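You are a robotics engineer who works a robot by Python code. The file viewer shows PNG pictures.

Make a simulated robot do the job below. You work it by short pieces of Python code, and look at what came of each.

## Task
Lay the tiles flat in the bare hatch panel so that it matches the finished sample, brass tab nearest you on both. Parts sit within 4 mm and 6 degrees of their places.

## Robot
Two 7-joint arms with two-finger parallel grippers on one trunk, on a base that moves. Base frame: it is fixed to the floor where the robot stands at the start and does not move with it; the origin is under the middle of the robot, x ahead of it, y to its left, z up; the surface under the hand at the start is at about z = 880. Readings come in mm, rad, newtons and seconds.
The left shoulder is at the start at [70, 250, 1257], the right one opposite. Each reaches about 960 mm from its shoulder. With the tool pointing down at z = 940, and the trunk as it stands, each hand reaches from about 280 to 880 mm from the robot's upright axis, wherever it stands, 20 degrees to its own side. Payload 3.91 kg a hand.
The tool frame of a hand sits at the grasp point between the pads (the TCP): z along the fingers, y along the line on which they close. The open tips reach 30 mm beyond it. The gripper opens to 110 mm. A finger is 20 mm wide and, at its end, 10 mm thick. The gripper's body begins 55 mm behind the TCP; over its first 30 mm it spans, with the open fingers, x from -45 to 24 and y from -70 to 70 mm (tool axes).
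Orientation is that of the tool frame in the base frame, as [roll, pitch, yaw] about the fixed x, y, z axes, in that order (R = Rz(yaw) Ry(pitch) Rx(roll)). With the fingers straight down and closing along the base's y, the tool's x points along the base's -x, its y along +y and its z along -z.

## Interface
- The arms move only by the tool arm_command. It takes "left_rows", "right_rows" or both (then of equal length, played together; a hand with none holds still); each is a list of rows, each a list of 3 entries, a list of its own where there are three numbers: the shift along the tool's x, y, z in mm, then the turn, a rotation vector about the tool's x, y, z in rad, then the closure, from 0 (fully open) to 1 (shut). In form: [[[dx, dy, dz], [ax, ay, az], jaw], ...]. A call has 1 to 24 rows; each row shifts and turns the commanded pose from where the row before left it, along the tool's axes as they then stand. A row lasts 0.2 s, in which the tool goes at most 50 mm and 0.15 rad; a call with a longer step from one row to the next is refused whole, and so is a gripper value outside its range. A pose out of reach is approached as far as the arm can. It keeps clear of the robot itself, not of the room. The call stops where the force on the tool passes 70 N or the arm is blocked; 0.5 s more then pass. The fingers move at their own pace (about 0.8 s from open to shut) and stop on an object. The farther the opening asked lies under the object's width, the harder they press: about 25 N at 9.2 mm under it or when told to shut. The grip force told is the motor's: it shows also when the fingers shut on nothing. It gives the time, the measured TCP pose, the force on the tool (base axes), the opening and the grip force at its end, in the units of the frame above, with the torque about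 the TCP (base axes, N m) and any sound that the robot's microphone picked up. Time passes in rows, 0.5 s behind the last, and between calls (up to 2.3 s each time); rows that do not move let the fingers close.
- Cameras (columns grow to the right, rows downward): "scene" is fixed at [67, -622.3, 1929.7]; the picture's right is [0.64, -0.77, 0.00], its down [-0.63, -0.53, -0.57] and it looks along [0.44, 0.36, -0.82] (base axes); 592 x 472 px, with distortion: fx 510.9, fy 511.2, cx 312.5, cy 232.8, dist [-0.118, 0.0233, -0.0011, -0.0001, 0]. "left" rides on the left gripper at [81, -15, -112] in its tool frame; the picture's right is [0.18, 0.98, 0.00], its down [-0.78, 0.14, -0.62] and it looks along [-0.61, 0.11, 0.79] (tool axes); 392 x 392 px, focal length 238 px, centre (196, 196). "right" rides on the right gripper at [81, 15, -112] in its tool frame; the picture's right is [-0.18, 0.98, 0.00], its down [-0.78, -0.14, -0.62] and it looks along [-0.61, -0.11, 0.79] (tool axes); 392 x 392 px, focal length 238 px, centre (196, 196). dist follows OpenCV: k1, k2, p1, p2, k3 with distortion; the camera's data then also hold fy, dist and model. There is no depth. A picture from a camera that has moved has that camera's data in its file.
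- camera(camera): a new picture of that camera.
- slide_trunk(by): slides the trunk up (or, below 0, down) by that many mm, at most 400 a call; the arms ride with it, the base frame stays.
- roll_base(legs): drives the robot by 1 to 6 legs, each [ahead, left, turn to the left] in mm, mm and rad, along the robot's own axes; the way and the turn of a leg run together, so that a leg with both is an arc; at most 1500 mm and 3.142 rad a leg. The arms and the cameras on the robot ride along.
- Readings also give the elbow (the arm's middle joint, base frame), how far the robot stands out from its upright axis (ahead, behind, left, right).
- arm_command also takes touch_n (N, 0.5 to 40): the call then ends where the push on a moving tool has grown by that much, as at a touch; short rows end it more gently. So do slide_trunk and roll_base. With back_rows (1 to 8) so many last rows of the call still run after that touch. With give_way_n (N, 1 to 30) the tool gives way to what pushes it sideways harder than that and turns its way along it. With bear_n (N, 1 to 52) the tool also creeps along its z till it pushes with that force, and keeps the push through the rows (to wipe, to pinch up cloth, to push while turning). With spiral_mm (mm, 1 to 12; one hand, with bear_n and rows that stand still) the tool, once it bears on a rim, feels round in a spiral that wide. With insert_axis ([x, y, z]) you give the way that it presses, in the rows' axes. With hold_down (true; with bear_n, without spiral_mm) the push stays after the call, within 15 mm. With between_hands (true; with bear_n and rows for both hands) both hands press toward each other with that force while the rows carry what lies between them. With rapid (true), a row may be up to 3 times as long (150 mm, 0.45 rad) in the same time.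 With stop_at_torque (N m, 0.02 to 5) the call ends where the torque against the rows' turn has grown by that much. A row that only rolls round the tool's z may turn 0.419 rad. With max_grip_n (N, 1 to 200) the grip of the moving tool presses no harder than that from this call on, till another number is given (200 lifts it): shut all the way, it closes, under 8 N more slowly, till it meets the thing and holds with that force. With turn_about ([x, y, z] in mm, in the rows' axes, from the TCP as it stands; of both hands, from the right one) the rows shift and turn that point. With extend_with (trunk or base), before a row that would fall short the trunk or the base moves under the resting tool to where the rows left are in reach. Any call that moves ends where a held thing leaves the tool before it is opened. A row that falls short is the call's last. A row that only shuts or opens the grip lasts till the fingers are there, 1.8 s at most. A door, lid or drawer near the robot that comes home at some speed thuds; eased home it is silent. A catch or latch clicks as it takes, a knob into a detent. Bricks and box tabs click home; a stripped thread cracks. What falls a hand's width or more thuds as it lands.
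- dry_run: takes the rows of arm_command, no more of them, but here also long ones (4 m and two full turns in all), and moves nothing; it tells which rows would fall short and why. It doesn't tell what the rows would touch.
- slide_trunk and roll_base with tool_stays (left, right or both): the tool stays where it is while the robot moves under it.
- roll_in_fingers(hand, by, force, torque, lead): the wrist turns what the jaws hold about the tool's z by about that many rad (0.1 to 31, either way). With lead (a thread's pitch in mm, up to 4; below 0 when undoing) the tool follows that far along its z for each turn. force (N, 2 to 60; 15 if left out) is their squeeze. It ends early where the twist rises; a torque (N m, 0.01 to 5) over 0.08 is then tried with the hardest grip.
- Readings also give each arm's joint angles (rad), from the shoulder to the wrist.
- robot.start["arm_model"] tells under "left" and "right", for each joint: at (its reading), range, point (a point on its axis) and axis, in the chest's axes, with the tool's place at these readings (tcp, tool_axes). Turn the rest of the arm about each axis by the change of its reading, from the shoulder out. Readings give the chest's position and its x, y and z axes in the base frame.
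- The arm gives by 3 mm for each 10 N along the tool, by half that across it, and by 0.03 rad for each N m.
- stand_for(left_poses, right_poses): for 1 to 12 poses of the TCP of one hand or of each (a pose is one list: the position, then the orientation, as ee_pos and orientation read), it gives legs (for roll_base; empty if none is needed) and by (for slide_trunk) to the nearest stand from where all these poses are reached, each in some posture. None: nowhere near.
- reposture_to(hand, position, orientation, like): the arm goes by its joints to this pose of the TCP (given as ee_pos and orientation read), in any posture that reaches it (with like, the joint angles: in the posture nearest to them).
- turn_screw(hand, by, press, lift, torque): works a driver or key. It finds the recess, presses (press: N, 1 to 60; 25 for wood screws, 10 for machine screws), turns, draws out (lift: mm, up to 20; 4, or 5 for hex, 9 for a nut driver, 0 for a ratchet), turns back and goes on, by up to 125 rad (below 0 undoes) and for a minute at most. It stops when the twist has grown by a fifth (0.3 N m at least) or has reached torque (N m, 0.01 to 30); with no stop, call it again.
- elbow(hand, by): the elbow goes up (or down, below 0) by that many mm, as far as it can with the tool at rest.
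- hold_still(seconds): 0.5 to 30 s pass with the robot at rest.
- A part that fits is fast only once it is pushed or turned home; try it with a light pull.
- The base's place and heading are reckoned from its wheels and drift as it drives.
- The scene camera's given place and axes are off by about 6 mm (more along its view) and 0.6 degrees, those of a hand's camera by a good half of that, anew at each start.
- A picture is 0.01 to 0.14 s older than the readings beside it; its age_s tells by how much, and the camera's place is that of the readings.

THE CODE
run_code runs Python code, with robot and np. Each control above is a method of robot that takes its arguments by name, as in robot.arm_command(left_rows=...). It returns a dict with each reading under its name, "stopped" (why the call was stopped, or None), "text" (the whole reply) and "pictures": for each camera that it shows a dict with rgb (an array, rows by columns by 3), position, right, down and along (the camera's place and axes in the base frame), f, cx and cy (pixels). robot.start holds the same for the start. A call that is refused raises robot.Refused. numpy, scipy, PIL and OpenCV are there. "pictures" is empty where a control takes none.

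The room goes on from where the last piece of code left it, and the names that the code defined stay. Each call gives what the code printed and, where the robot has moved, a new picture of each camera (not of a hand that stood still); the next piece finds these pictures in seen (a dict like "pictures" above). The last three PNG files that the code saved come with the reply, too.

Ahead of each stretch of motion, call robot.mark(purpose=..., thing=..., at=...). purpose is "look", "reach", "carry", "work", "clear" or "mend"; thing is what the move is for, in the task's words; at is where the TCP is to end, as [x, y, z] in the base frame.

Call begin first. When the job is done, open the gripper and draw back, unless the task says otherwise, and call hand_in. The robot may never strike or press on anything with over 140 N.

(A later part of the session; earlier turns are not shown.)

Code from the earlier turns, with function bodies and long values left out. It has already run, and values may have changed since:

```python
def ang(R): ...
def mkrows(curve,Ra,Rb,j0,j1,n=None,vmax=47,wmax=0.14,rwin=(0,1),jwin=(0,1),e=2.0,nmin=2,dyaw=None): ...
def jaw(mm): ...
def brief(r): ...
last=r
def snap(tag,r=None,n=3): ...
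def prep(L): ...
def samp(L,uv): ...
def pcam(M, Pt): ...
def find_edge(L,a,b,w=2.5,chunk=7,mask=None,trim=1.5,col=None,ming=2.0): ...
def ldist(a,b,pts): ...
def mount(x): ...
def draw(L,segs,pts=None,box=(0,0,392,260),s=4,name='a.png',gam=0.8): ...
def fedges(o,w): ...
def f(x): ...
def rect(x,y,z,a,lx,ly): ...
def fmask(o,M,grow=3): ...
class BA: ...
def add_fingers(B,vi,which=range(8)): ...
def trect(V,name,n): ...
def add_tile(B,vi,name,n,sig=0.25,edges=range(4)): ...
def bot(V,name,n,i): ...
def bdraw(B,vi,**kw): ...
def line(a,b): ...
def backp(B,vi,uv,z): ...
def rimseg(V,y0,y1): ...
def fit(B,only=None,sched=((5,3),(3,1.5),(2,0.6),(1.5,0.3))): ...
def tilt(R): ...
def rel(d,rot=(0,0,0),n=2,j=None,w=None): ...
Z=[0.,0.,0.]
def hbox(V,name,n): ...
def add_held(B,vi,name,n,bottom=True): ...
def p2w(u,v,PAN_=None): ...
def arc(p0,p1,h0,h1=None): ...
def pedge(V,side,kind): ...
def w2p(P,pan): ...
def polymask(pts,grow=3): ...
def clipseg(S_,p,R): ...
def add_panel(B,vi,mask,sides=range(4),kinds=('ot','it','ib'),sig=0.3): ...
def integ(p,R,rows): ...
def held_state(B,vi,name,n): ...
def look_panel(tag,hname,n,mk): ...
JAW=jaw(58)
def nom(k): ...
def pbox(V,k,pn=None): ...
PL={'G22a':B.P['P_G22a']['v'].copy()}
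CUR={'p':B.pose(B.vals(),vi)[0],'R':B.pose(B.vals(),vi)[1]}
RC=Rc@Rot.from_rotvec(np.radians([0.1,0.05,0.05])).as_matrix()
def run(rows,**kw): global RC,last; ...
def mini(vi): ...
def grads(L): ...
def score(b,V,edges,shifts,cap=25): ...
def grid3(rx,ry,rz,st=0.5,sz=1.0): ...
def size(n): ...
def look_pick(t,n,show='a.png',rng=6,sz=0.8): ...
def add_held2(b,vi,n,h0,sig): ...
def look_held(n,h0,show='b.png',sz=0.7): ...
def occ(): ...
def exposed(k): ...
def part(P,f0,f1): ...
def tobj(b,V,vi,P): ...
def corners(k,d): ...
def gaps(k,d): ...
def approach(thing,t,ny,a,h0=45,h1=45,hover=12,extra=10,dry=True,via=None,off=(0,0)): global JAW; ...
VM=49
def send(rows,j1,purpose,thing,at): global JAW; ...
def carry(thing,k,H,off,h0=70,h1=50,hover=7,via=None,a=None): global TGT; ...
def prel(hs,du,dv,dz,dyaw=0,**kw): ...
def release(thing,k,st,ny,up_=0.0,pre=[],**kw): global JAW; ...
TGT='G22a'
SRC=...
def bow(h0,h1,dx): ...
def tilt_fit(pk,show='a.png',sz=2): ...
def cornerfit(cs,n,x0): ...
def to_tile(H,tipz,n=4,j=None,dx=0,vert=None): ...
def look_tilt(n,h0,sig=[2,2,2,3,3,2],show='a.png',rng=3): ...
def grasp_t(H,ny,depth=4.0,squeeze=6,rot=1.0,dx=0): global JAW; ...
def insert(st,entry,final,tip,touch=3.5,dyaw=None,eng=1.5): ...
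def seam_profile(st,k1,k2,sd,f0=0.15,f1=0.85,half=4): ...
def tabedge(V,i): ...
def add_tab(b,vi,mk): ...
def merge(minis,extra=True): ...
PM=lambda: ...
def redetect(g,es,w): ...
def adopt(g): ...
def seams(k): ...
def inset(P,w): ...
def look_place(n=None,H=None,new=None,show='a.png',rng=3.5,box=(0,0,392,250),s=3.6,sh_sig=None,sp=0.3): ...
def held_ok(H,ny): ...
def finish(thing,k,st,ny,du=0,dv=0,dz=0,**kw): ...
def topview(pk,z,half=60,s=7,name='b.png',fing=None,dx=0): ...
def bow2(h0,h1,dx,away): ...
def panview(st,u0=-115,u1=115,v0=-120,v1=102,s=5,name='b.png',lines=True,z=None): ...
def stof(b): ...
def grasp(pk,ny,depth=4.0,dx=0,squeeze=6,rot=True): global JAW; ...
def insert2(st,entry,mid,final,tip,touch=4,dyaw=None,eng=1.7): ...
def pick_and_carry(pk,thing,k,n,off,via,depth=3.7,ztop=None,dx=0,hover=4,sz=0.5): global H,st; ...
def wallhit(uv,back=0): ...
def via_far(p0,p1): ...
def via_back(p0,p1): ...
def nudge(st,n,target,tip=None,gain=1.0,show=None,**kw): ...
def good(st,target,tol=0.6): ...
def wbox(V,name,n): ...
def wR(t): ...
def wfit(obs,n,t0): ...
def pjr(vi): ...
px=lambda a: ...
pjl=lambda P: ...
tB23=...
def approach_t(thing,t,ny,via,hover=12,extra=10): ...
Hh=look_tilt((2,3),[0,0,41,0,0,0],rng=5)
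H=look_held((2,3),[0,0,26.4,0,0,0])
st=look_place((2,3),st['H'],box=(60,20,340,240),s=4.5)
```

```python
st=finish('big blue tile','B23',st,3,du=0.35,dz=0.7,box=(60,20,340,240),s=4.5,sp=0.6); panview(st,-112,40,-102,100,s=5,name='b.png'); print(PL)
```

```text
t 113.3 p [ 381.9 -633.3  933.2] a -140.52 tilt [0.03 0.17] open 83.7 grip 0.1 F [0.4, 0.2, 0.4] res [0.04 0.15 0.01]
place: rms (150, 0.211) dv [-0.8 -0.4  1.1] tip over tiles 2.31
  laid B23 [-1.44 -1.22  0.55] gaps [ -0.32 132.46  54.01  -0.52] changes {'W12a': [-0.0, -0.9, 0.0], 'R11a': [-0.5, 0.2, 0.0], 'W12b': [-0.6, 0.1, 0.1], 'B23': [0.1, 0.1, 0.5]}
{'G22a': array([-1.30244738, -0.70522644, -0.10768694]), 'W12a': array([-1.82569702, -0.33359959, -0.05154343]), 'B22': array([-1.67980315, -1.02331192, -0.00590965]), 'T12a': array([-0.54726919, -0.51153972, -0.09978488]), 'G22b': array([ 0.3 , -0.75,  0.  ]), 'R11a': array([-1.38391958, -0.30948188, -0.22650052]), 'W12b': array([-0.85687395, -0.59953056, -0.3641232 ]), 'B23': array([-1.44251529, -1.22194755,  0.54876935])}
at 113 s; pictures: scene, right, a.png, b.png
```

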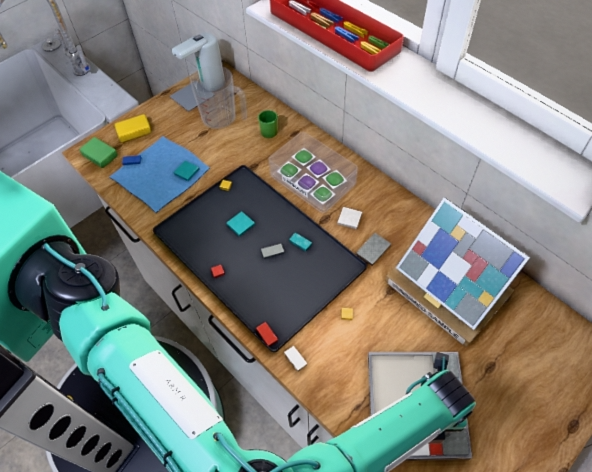

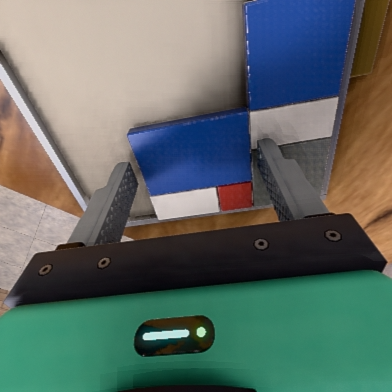

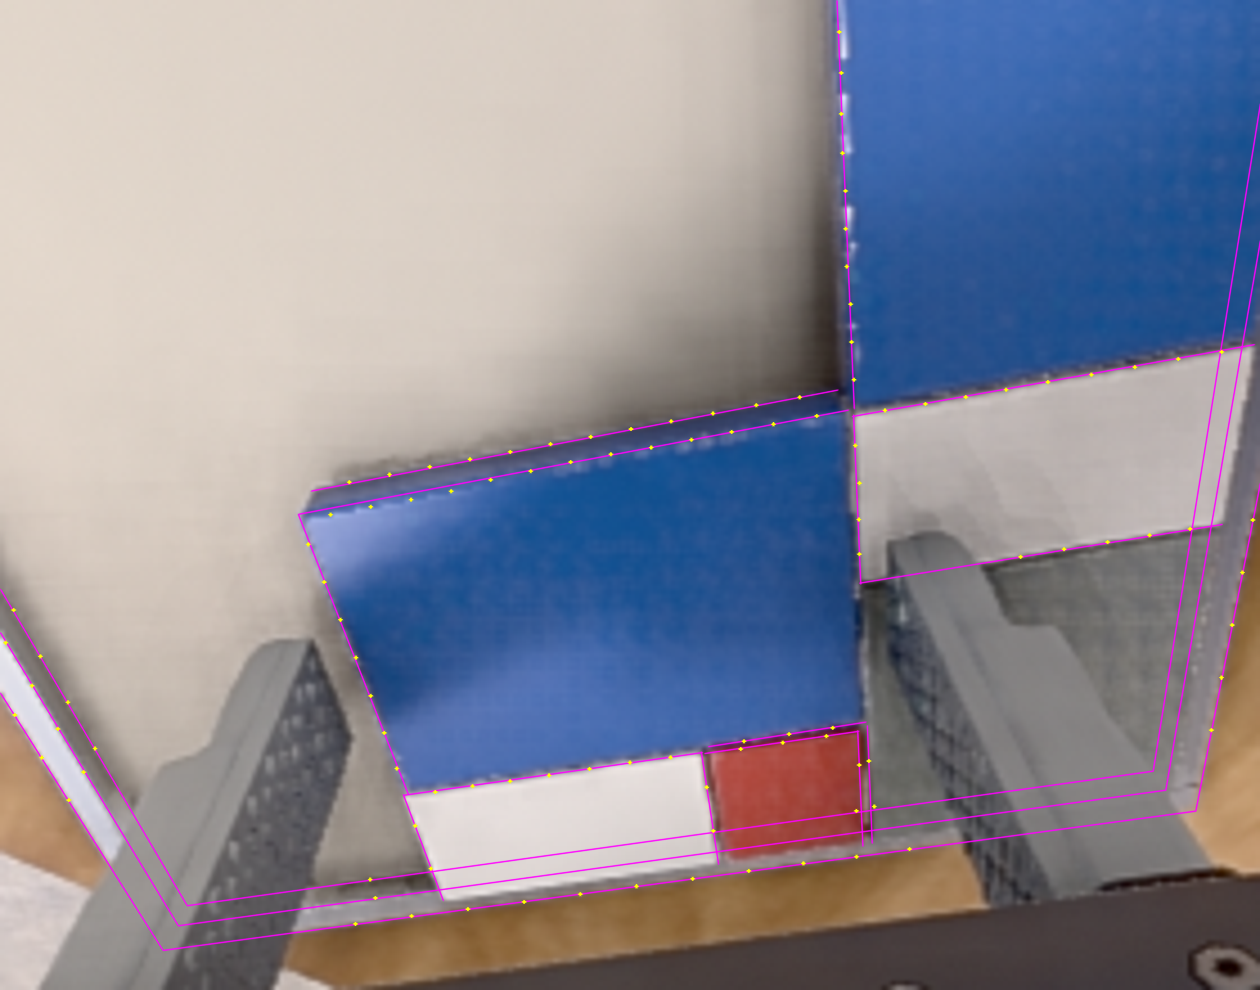

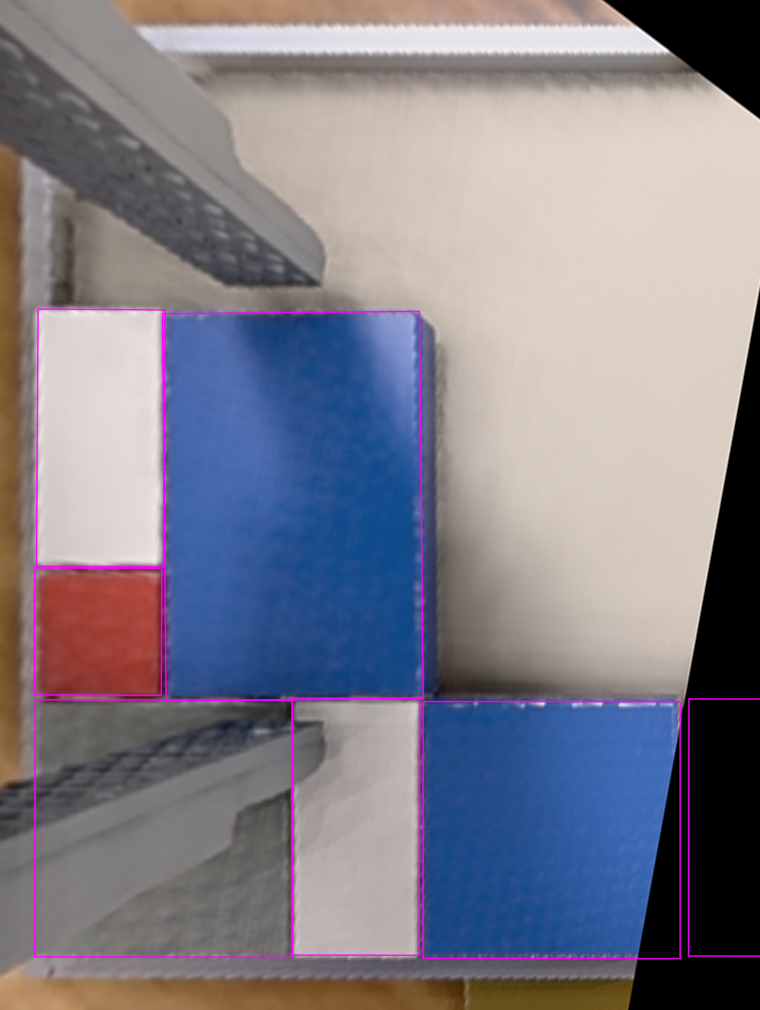

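```python
PL['B23'][2]=0.2; PL['W12a'][1]=-0.7
t=SRC['W22']; approach('white square tile',t,2,-159,via=bow(60,75,-120),extra=9,hover=13)
pk=look_pick((t[0],t[1],t[2],-159),(2,2),rng=7)
```

```text
15 rows
t 116.7 p [ 705.  -199.3  931. ] a -159.03 tilt [ 0.15 -0.29] open 60.4 grip 0.0 F [0.1, 0.2, -0.2] res [ 0.15 -0.29  0.03]
pick: tile [ 708.86 -199.55  887.85 -158.  ] in tool [ 3.81  1.68 42.96] dyaw 1.04 rms (48, 0.14) dv [-0.1 -0.   0.5]
at 117 s; pictures: scene, right, a.png
```

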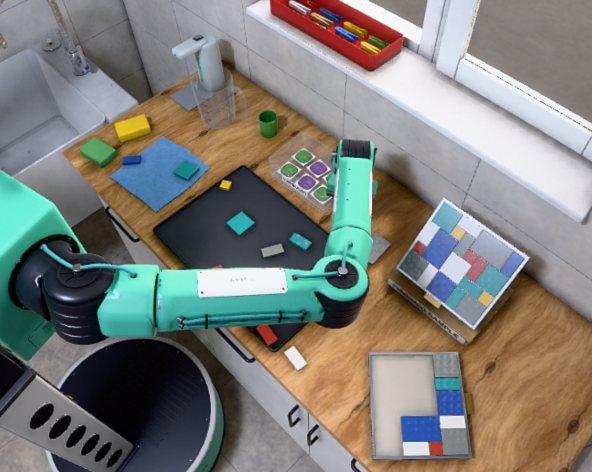

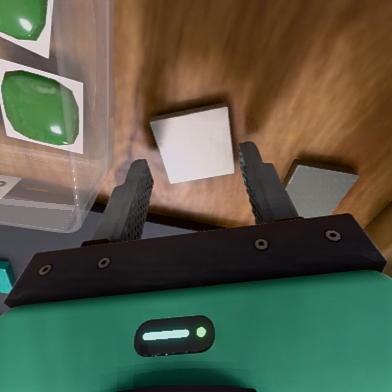

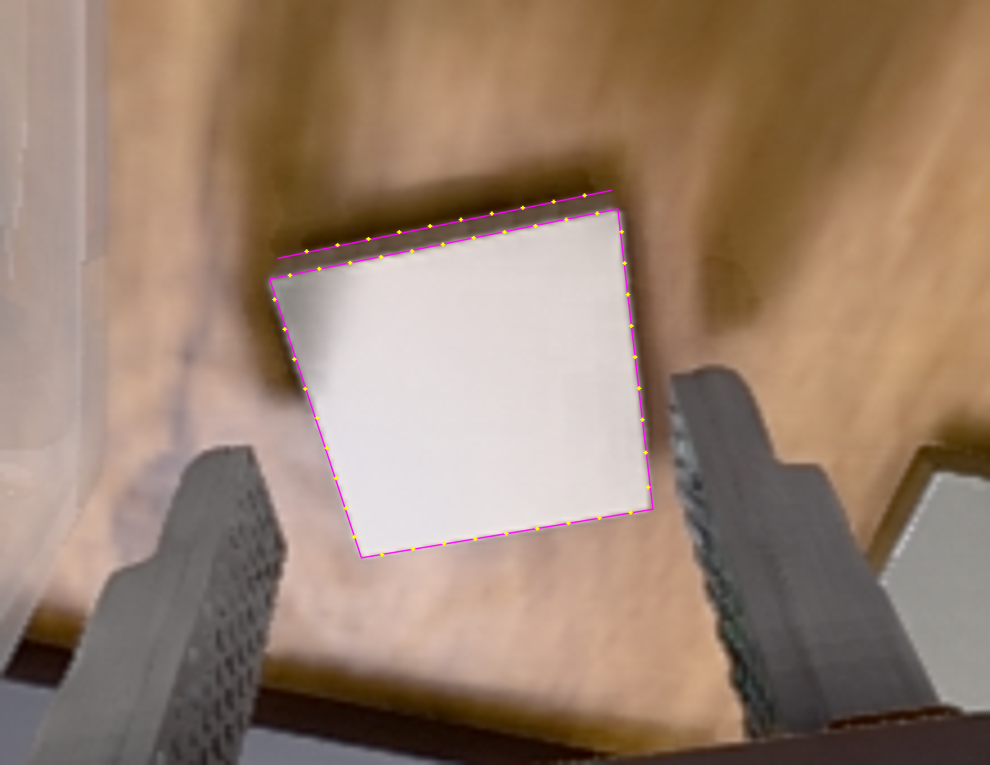

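```python
pick_and_carry(pk,'white square tile','W22',(2,2),(0.6,1.8),bow(70,60,-120),depth=3.3,ztop=888.2,hover=4)
```

```text
t 118.1 p [ 708.4 -200.   914.2] a -157.77 tilt [ 0.21 -0.23] open 50.9 grip 12.5 F [0.2, 0.1, -0.6] res [ 0.19 -0.21 -0.2 ]
held [ 0.65 -0.19 26.39 -0.11  0.53  0.11] +- [0.17 0.3 ] (39, 0.161)
14 rows
t 121.4 p [ 430.3 -605.2  942. ] a -140.41 tilt [ 0.09 -0.06] open 50.9 grip 13.4 F [-0.1, -0.5, 0.1] res [ 0.09 -0.06 -0.1 ]
place: rms (149, 0.18) dv [ 1.  -0.3  0.3] tip over tiles 9.23
  H [ 0.78 -0.28 26.34 -0.04 -0.1   0.13] off [1.91 1.35] yaw -0.10 bottom over tiles [4.6 4.4 4.4 4.6] gaps(-v,+u,+v,-u) [ 2.93 77.43 77.65  3.77] changes {'G22b': [0.3, -0.3, -0.0]}
at 121 s; pictures: scene, right, b.png, a.png
```

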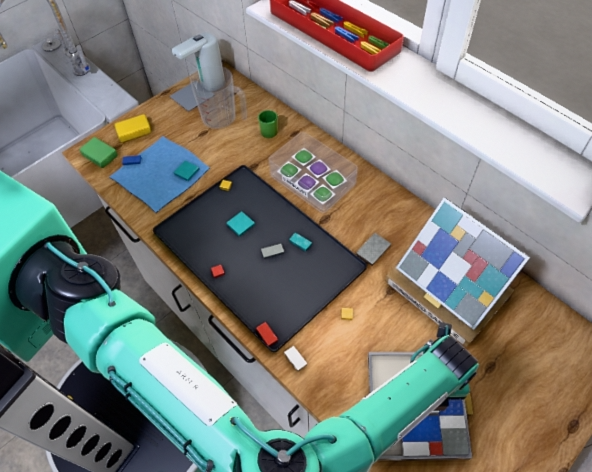

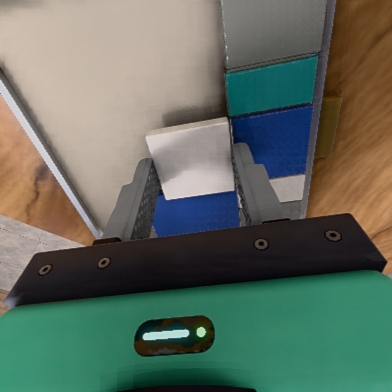

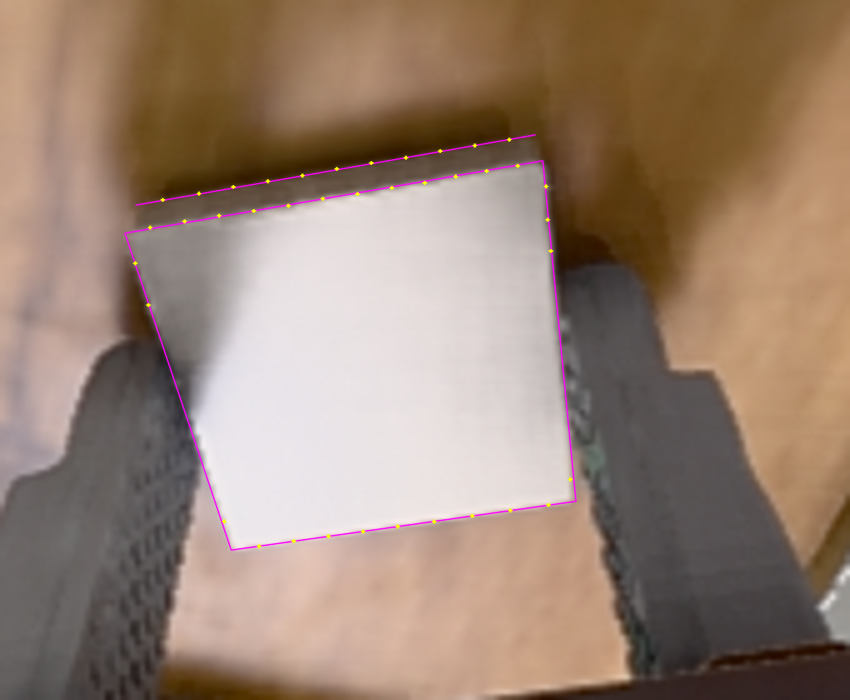

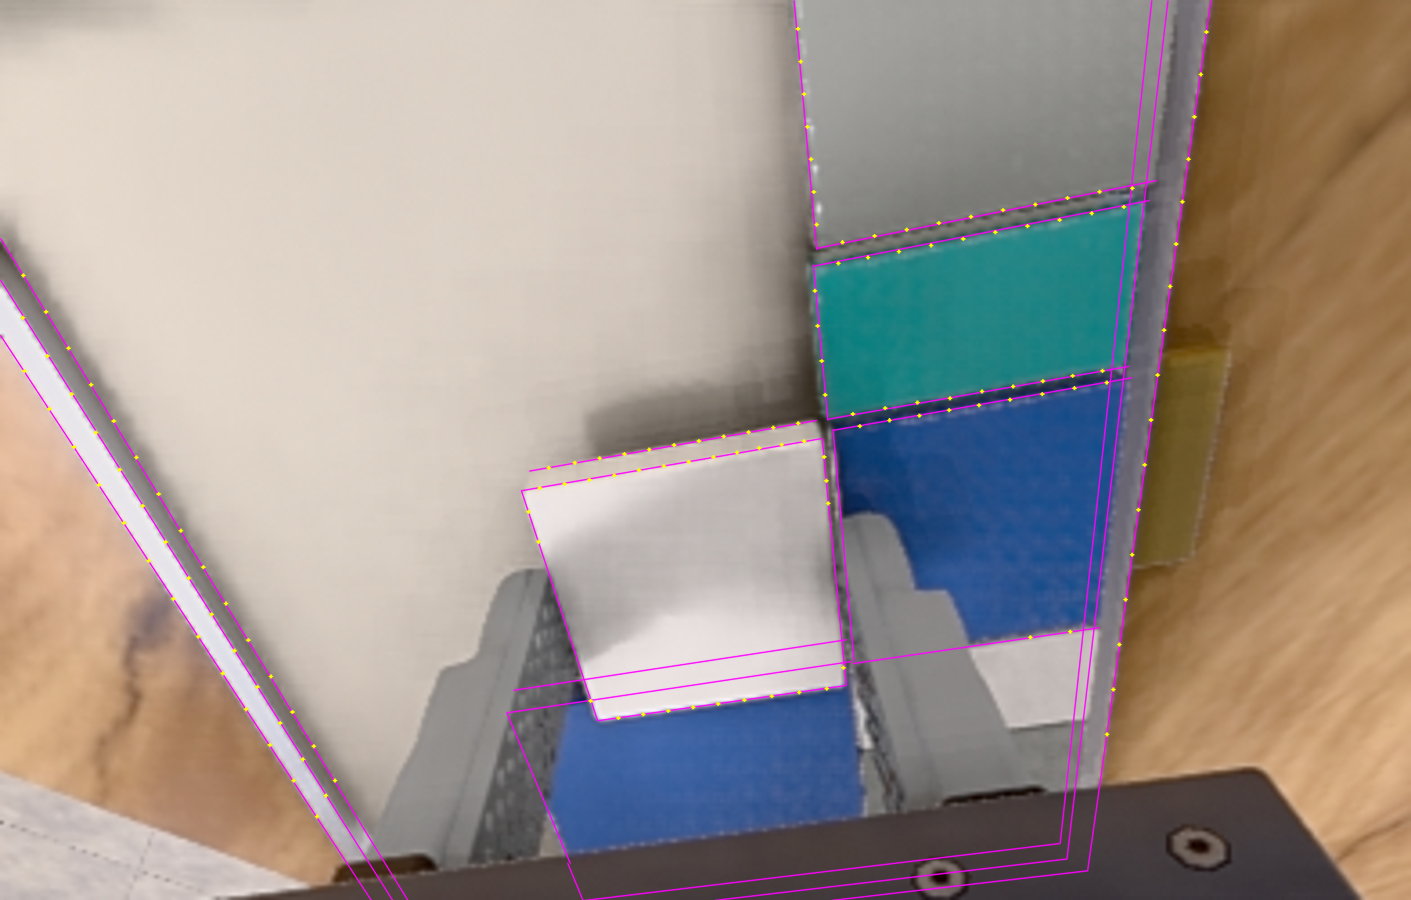

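```python
def lay(thing,n,entry,final,over=(0.3,0.3),tip=2.1,tol=0.65,box=(60,20,340,240),**kw):
    global st
    insert(st,entry,np.array(final)-over,tip,eng=2.0,touch=5)
    st=look_place(n,st['H'],box=box,s=4.5)
    if not good(st,final,tol) and last['stopped'] is None and st['zb'].mean()<-1.3:
        st=nudge(st,n,final,tip-0.1,gain=1.1,show='a.png',box=box,s=4.5)
    if good(st,final,tol+0.15) and last['stopped'] is None:
        st=finish(thing,TGT,st,n[1],dz=0.5 if st['tip']<1.7 else 0,box=box,s=4.5,sp=0.45)
    else: print('NOT RELEASED')
lay('white square tile',(2,2),(-0.1,0.8),(-1.6,-1.2))
```

```text
t 122.7 p [ 430.8 -610.8  933.8] a -140.41 tilt [ 0.21 -0.06] open 50.9 grip 13.2 F [-0.2, -0.1, -0.2] res [ 0.2  -0.05 -0.09]
place: rms (148, 0.149) dv [0.2 0.5 0.2] tip over tiles 2.16
  H [ 0.8  -0.25 26.3   0.02 -0.07  0.19] off [-1.4  -1.42] yaw -0.11 bottom over tiles [-2.3 -2.5 -2.7 -2.5] gaps(-v,+u,+v,-u) [ 0.14 80.74 80.41  0.44] changes {}
t 123.3 p [ 430.4 -611.   933.7] a -140.47 tilt [ 0.32 -0.17] open 57.9 grip 0.2 F [-0.5, 0.4, -0.6] res [ 0.3  -0.16 -0.03]
place: rms (150, 0.135) dv [0.2 0.5 0.2] tip over tiles 2.06
  laid W22 [-1.3  -1.59  0.05] gaps [ 0.01 80.66 80.6   0.66] changes {'G22b': [0.1, -0.3, 0.0]}
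at 123 s; pictures: scene, right, a.png
```

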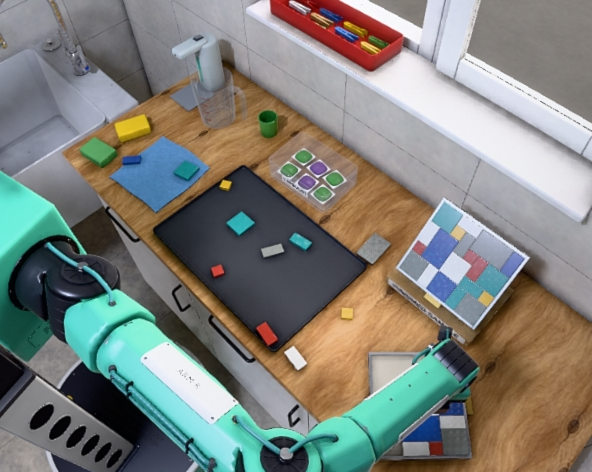

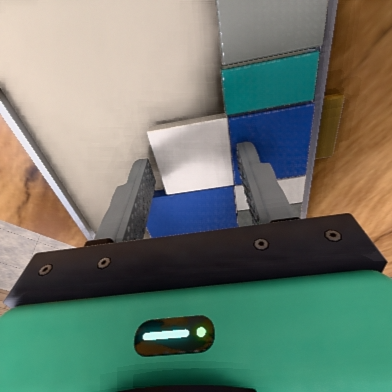

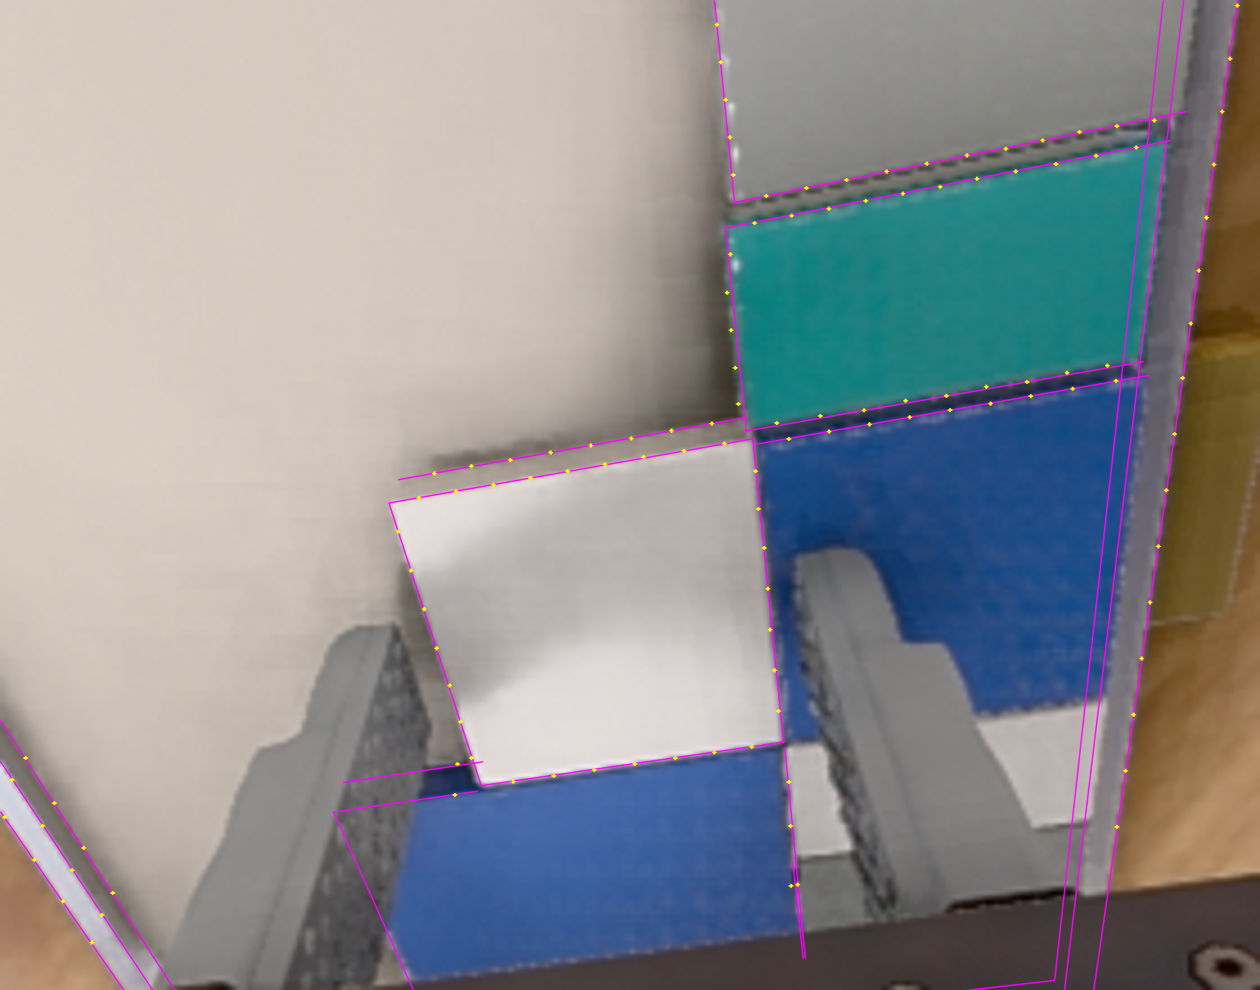

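```python
def fetch(thing,k,n,a,via,off,via2=None,depth=3.3,extra=10,sz=0.7,hover=12,auto=True,dx=0,rng=6,hov2=4):
    global pk
    t=SRC[k]; approach(thing,t,n[1],a,via=via,extra=extra,hover=hover)
    pk=look_pick((t[0],t[1],t[2],a),n,sz=sz,rng=rng,show='c.png')
    nn,rm=pk['b'].rms(); okp=rm<0.33 and np.linalg.norm(pk['T'][:2]-np.array(t[:2]))<6 and abs(pk['da'])<4 and np.median(np.concatenate([e['st'] for e in pk['b'].E]))>10
    if not (okp and auto): print('STOPPED AT HOVER',okp); return
    pick_and_carry(pk,thing,k,n,off,via2 or via,depth=depth,ztop=t[2],hover=hov2,dx=dx,sz=0.35 if n==(1,1) else 0.5)
fetch('teal oblong tile','T21',(2,1),-85.4,bow(55,55,-40),(0.6,1.8))
```

```text
13 rows
t 127.1 p [ 569.7 -154.   934.4] a -85.35 tilt [-0.09  0.  ] open 35.2 grip 0.1 F [0.3, 0.5, 0.7] res [-0.09  0.   -0.05]
pick: tile [ 571.61 -152.61  891.79  -85.22] in tool [ 1.5   0.93 41.66] dyaw 0.19 rms (31, 0.122) dv [-0.  -0.  -0.6]
t 128.5 p [ 569.4 -151.4  919. ] a -85.46 tilt [ 0.02 -0.11] open 24.5 grip 12.4 F [0.2, -1.0, 0.1] res [ 0.03 -0.11  0.25]
held [-0.66 -0.08 26.87  0.02 -0.04 -0.15] +- [0.21 0.39] (19, 0.086)
12 rows
t 132.0 p [ 481.1 -582.3  941.5] a -140.47 tilt [-0.03  0.23] open 24.5 grip 12.7 F [0.5, 0.9, -0.5] res [-0.03  0.23 -0.05]
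place: rms (107, 0.106) dv [ 1.2  0.9 -0.1] tip over tiles 9.10
  H [-0.51 -0.09 26.89  0.02  0.26 -0.03] off [4.25 0.07] yaw 0.03 bottom over tiles [3.7 4.  4.  3.7] gaps(-v,+u,+v,-u) [  0.81  23.12 104.97   6.13] changes {}
at 132 s; pictures: scene, right, c.png, b.png, a.png
```

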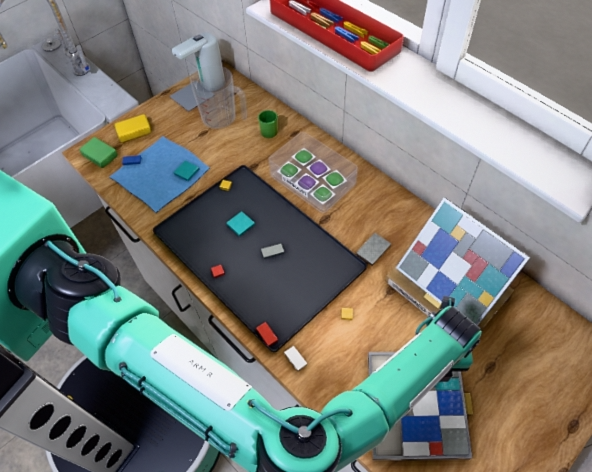

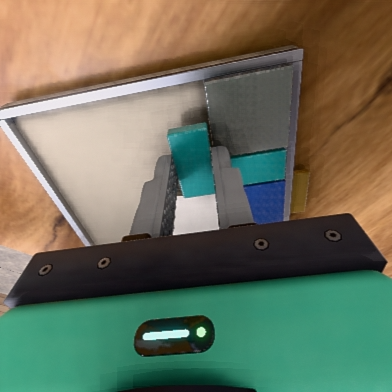

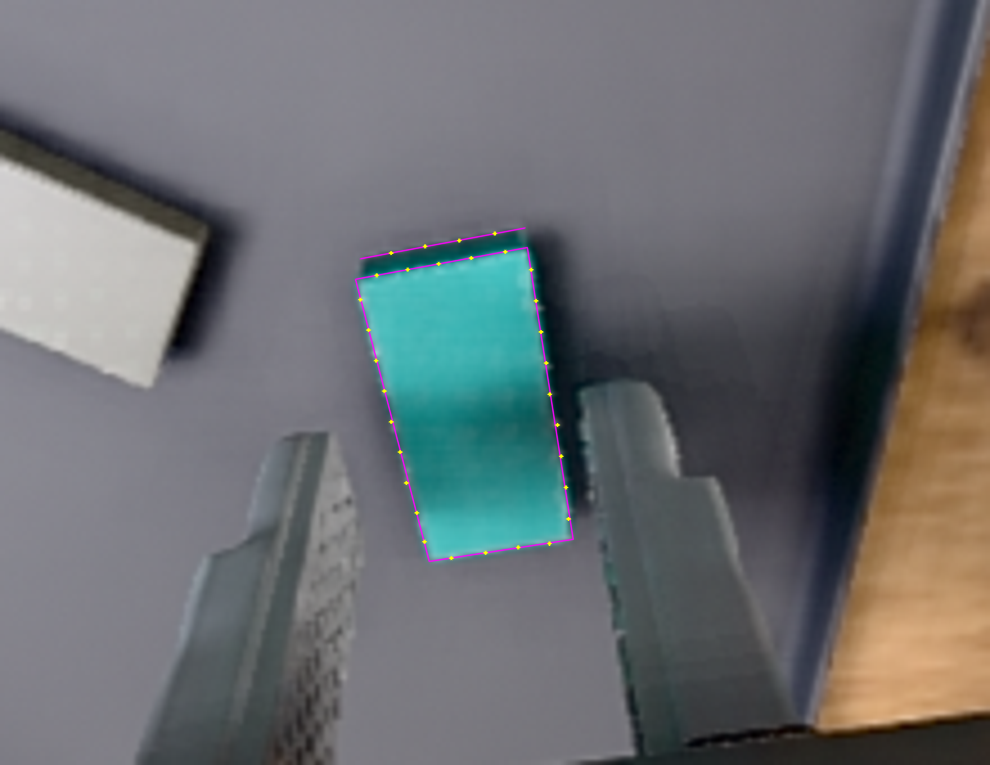

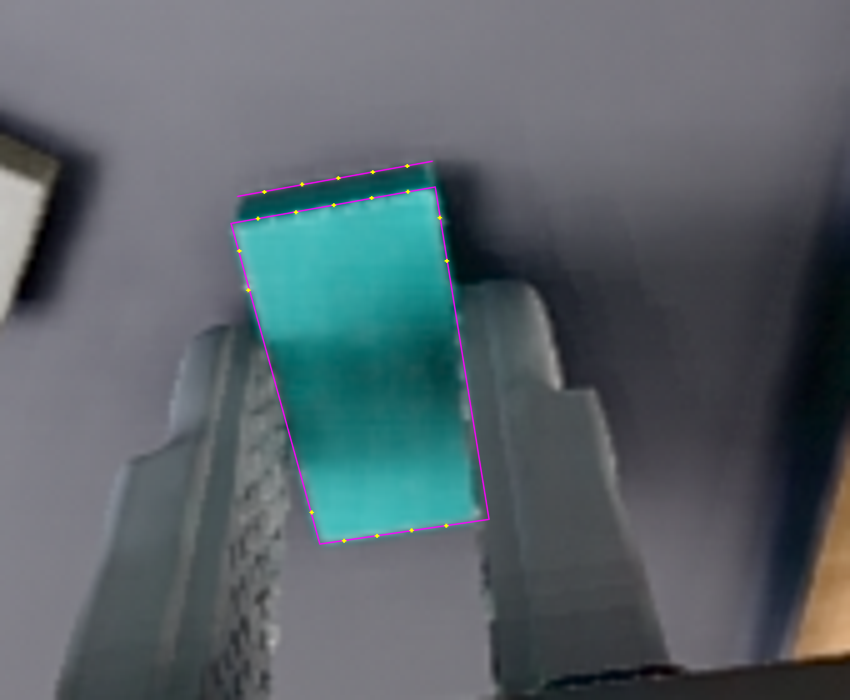

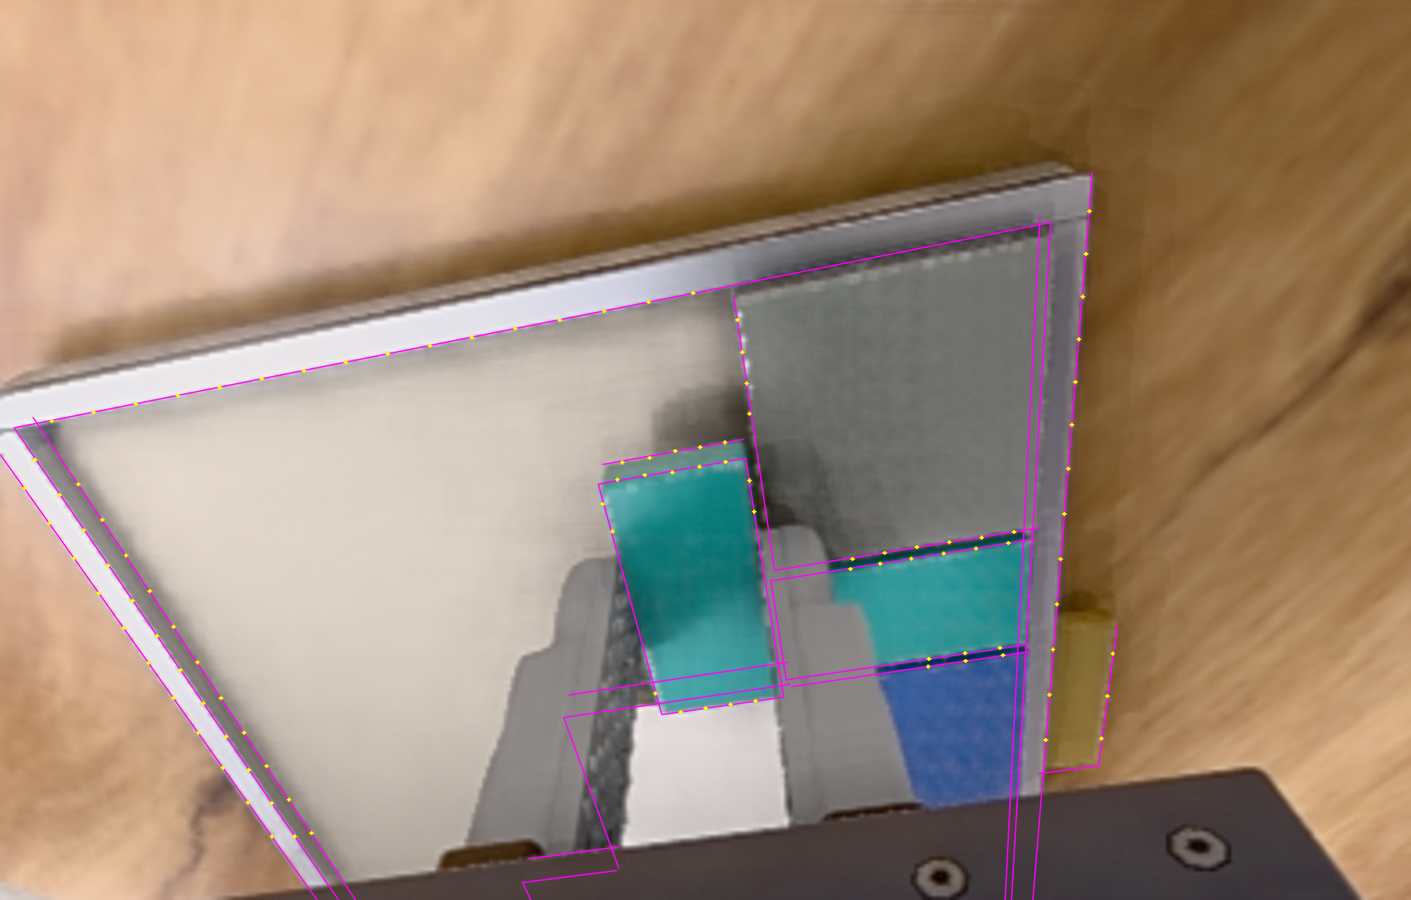

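```python
lay('teal oblong tile',(2,1),(0.3,1.0),(-1.6,-1.2),over=(0.5,0.3))
```

```text
t 133.8 p [ 478.6 -587.4  933.9] a -140.47 tilt [-0.03  0.34] open 24.5 grip 12.5 F [2.7, 1.6, -0.2] res [-0.03  0.33 -0.04]
place: rms (107, 0.122) dv [ 0.3  0.6 -0.3] tip over tiles 2.07
  H [-0.55 -0.2  26.86  0.06  0.51 -0.07] off [-2.39 -1.26] yaw 0.09 bottom over tiles [-3.5 -2.8 -2.8 -3.5] gaps(-v,+u,+v,-u) [ -0.54  29.75 106.27  -0.52] changes {}
t 134.4 p [ 478.5 -587.4  933.9] a -140.47 tilt [-0.03  0.34] open 24.5 grip 12.6 F [2.1, 1.5, 0.2] res [-0.03  0.3  -0.04]
place: rms (108, 0.127) dv [ 0.3  0.6 -0.3] tip over tiles 2.06
  H [-0.57  0.04 26.89  0.1   0.47  0.15] off [-2.48 -1.45] yaw -0.14 bottom over tiles [-3.5 -2.8 -2.8 -3.5] gaps(-v,+u,+v,-u) [ -0.68  29.83 106.44  -0.64] changes {}
NOT RELEASED
at 134 s; pictures: scene, right, a.png
```

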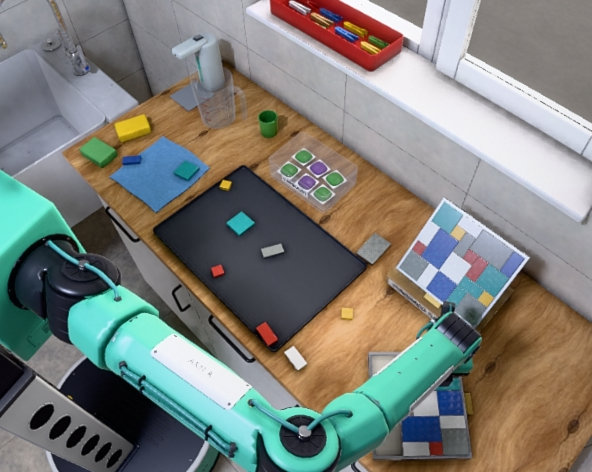

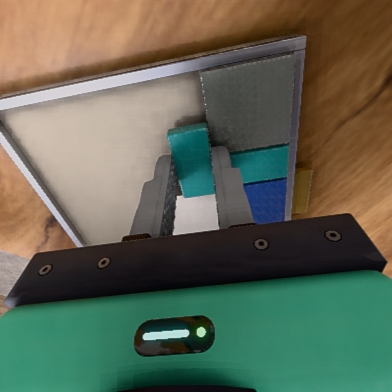

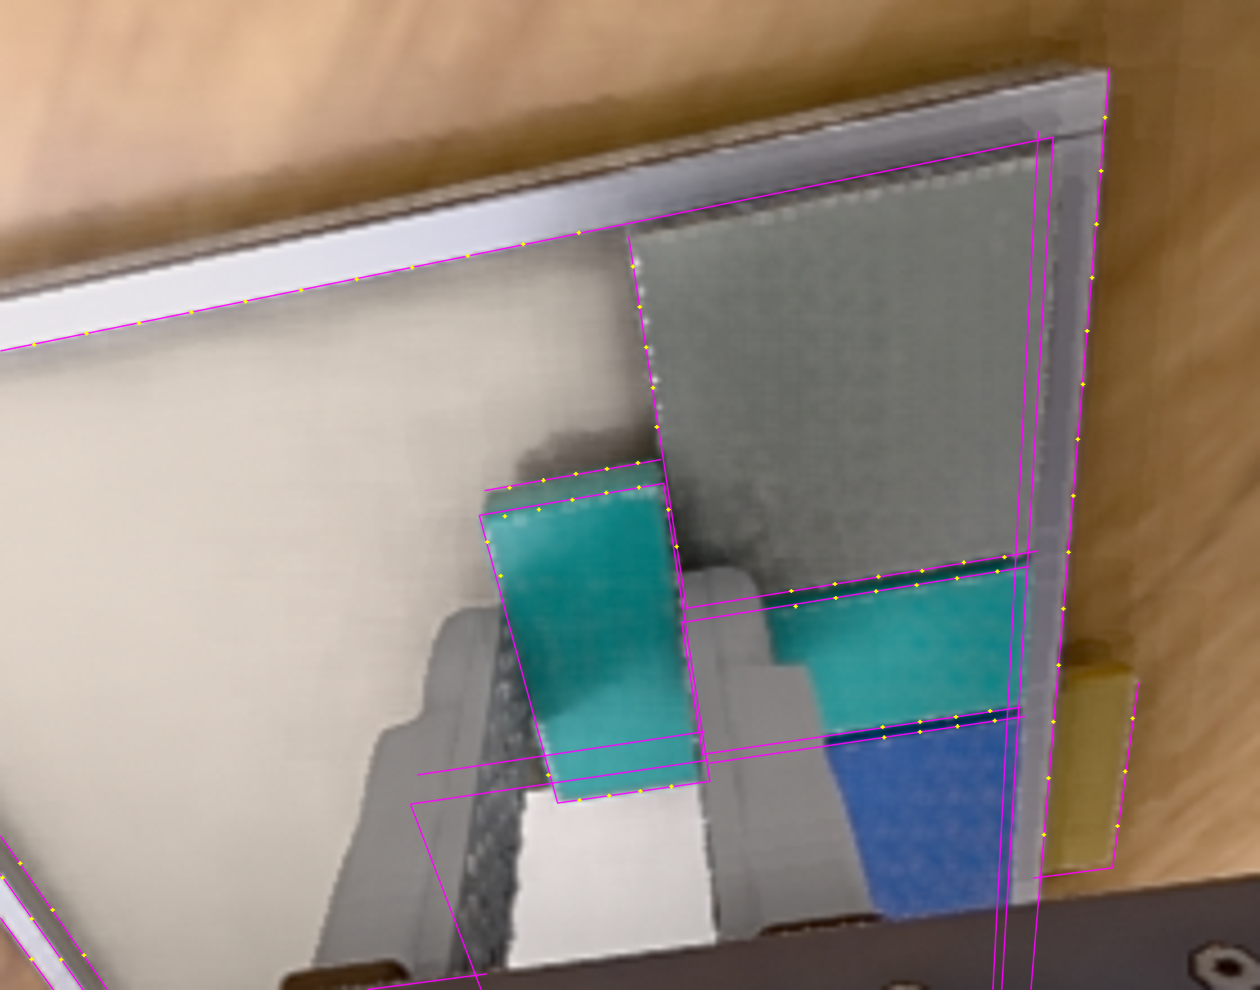

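```python
run(prel(st,1.0,0.1,0,w=[1])+[[Z,Z,JAW]]); st=look_place((2,1),st['H'],show=None)
if st['c'][0]-nom(TGT)[0]<-0.7: st=release('teal oblong tile','T21',st,1,box=(60,20,340,240),s=4.5,sp=0.5)
print(PL)
```

```text
t 134.9 p [ 478.5 -587.3  933.9] a -140.47 tilt [-0.03  0.34] open 24.5 grip 13.0 F [1.4, 1.0, -1.3] res [-0.03  0.28 -0.04]
place: rms (107, 0.113) dv [ 0.3  0.6 -0.3] tip over tiles 2.03
  H [-0.57 -0.07 26.9   0.14  0.47  0.12] off [-2.44 -1.27] yaw -0.12 bottom over tiles [-3.6 -2.9 -2.9 -3.6] gaps(-v,+u,+v,-u) [ -0.5   29.8  106.26  -0.6 ] changes {}
t 135.8 p [ 478.1 -587.3  933.7] a -140.58 tilt [0.09 0.23] open 31.6 grip 0.0 F [0.3, 0.6, 0.1] res [0.1  0.14 0.08]
place: rms (112, 0.115) dv [ 0.3  0.6 -0.4] tip over tiles 1.75
  laid T21 [-2.31 -1.26 -0.05] gaps [ -0.5   29.69 106.28  -0.14] changes {'W22': [-0.6, -0.0, -0.0]}
{'G22a': array([-1.30237999, -0.65119406, -0.08880623]), 'W12a': array([-1.76604949, -0.68690526, -0.05049364]), 'B22': array([-1.68914286, -1.02312203,  0.07466479]), 'T12a': array([-0.72627695, -0.16949894,  0.02963692]), 'G22b': array([ 0.49911048, -1.27408183,  0.01274695]), 'R11a': array([-1.38391958, -0.30948188, -0.22650052]), 'W12b': array([-0.85687395, -0.59953056, -0.3641232 ]), 'B23': array([-1.48775656, -1.16649948,  0.20714115]), 'W22': array([-1.61707796, -1.58568678,  0.04108747]), 'T21': array([-2.31409581, -1.25773954, -0.05351201])}
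at 136 s; pictures: scene, right, a.png
```

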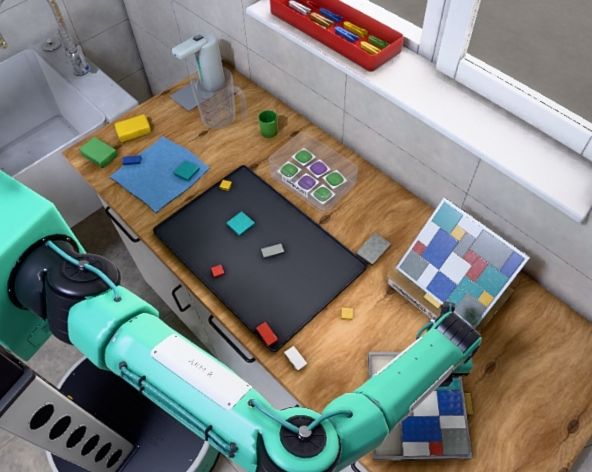

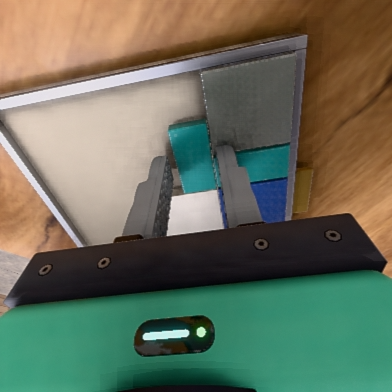

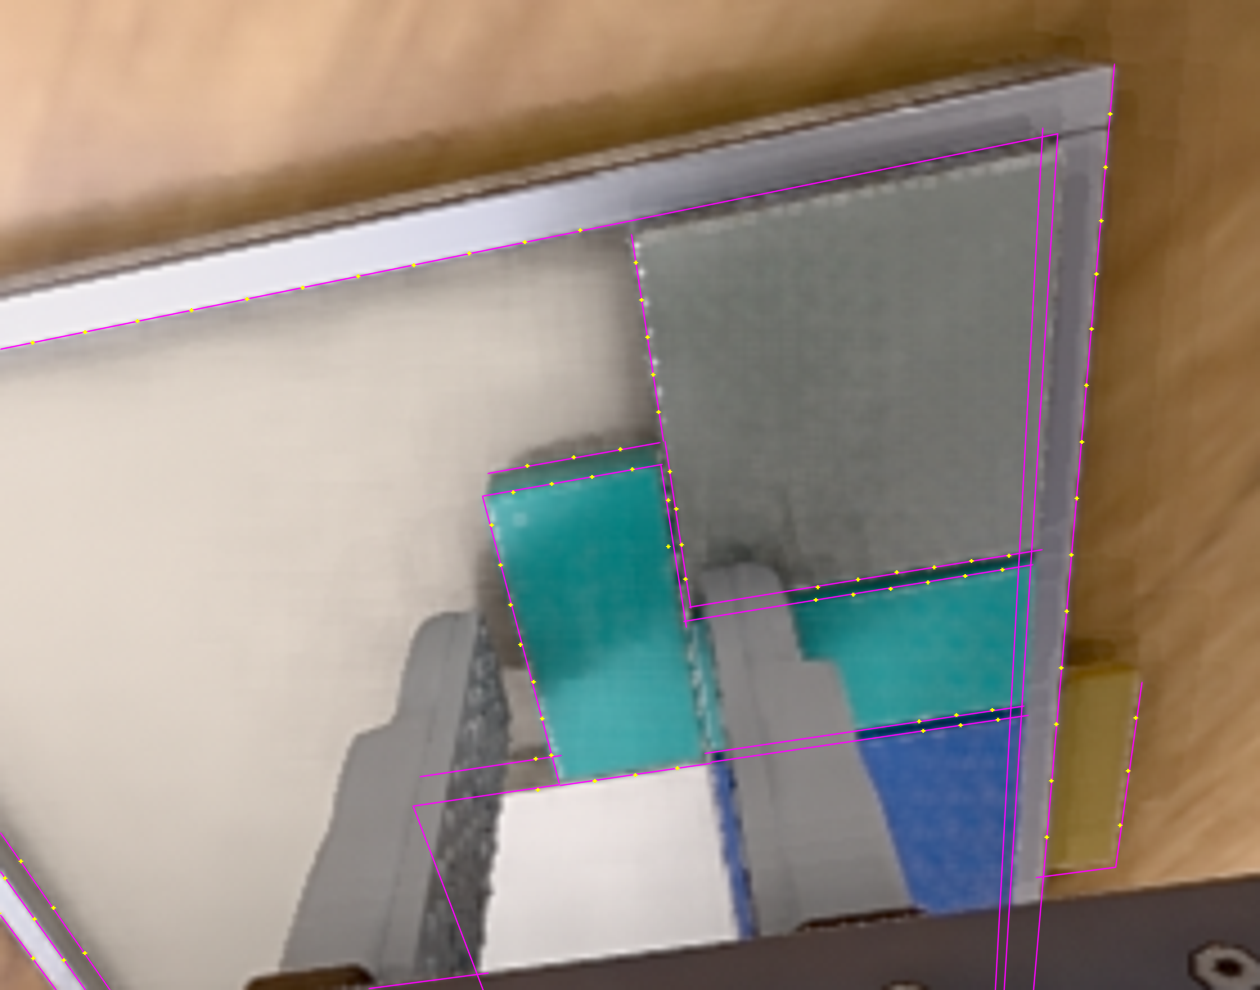

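```python
PL['W22'][0]=-1.9; PL['T12a'][1]=-0.65
fetch('small yellow tile','Y11a',(1,1),-142,bow(50,50,0),(0.0,1.8),sz=0.5,depth=3.6)
```

```text
8 rows
t 137.7 p [ 490.8 -356.6  930. ] a -141.96 tilt [ 0.26 -0.29] open 35.8 grip 0.1 F [-1.0, -0.5, 0.4] res [ 0.26 -0.29 -0.04]
pick: tile [ 492.95 -359.11  887.9  -143.97] in tool [ 0.74  2.37 43.16] dyaw -2.0 rms (21, 0.236) dv [-0.   0.   1.3]
t 139.3 p [ 493.3 -358.7  912.8] a -144.08 tilt [-0.15 -0.29] open 24.9 grip 12.5 F [0.4, 0.6, 0.1] res [-0.17 -0.26  0.08]
held [ 0.11 -0.   25.34 -0.08 -0.15  0.06] +- [0.2  0.33] (14, 0.104)
8 rows
t 141.4 p [ 508.5 -558.8  941.5] a -140.75 tilt [ 0.21 -0.06] open 24.9 grip 12.5 F [-0.5, 0.0, 1.2] res [ 0.21 -0.06  0.24]
place: rms (69, 0.115) dv [0.8 0.6 0.3] tip over tiles 8.79
  H [-0.36 -0.   25.36 -0.09  1.15  0.09] off [0.78 0.95] yaw -0.28 bottom over tiles [4.9 5.3 5.3 4.8] gaps(-v,+u,+v,-u) [  2.76   0.55 104.04   3.65] changes {}
at 141 s; pictures: scene, right, c.png, b.png, a.png
```

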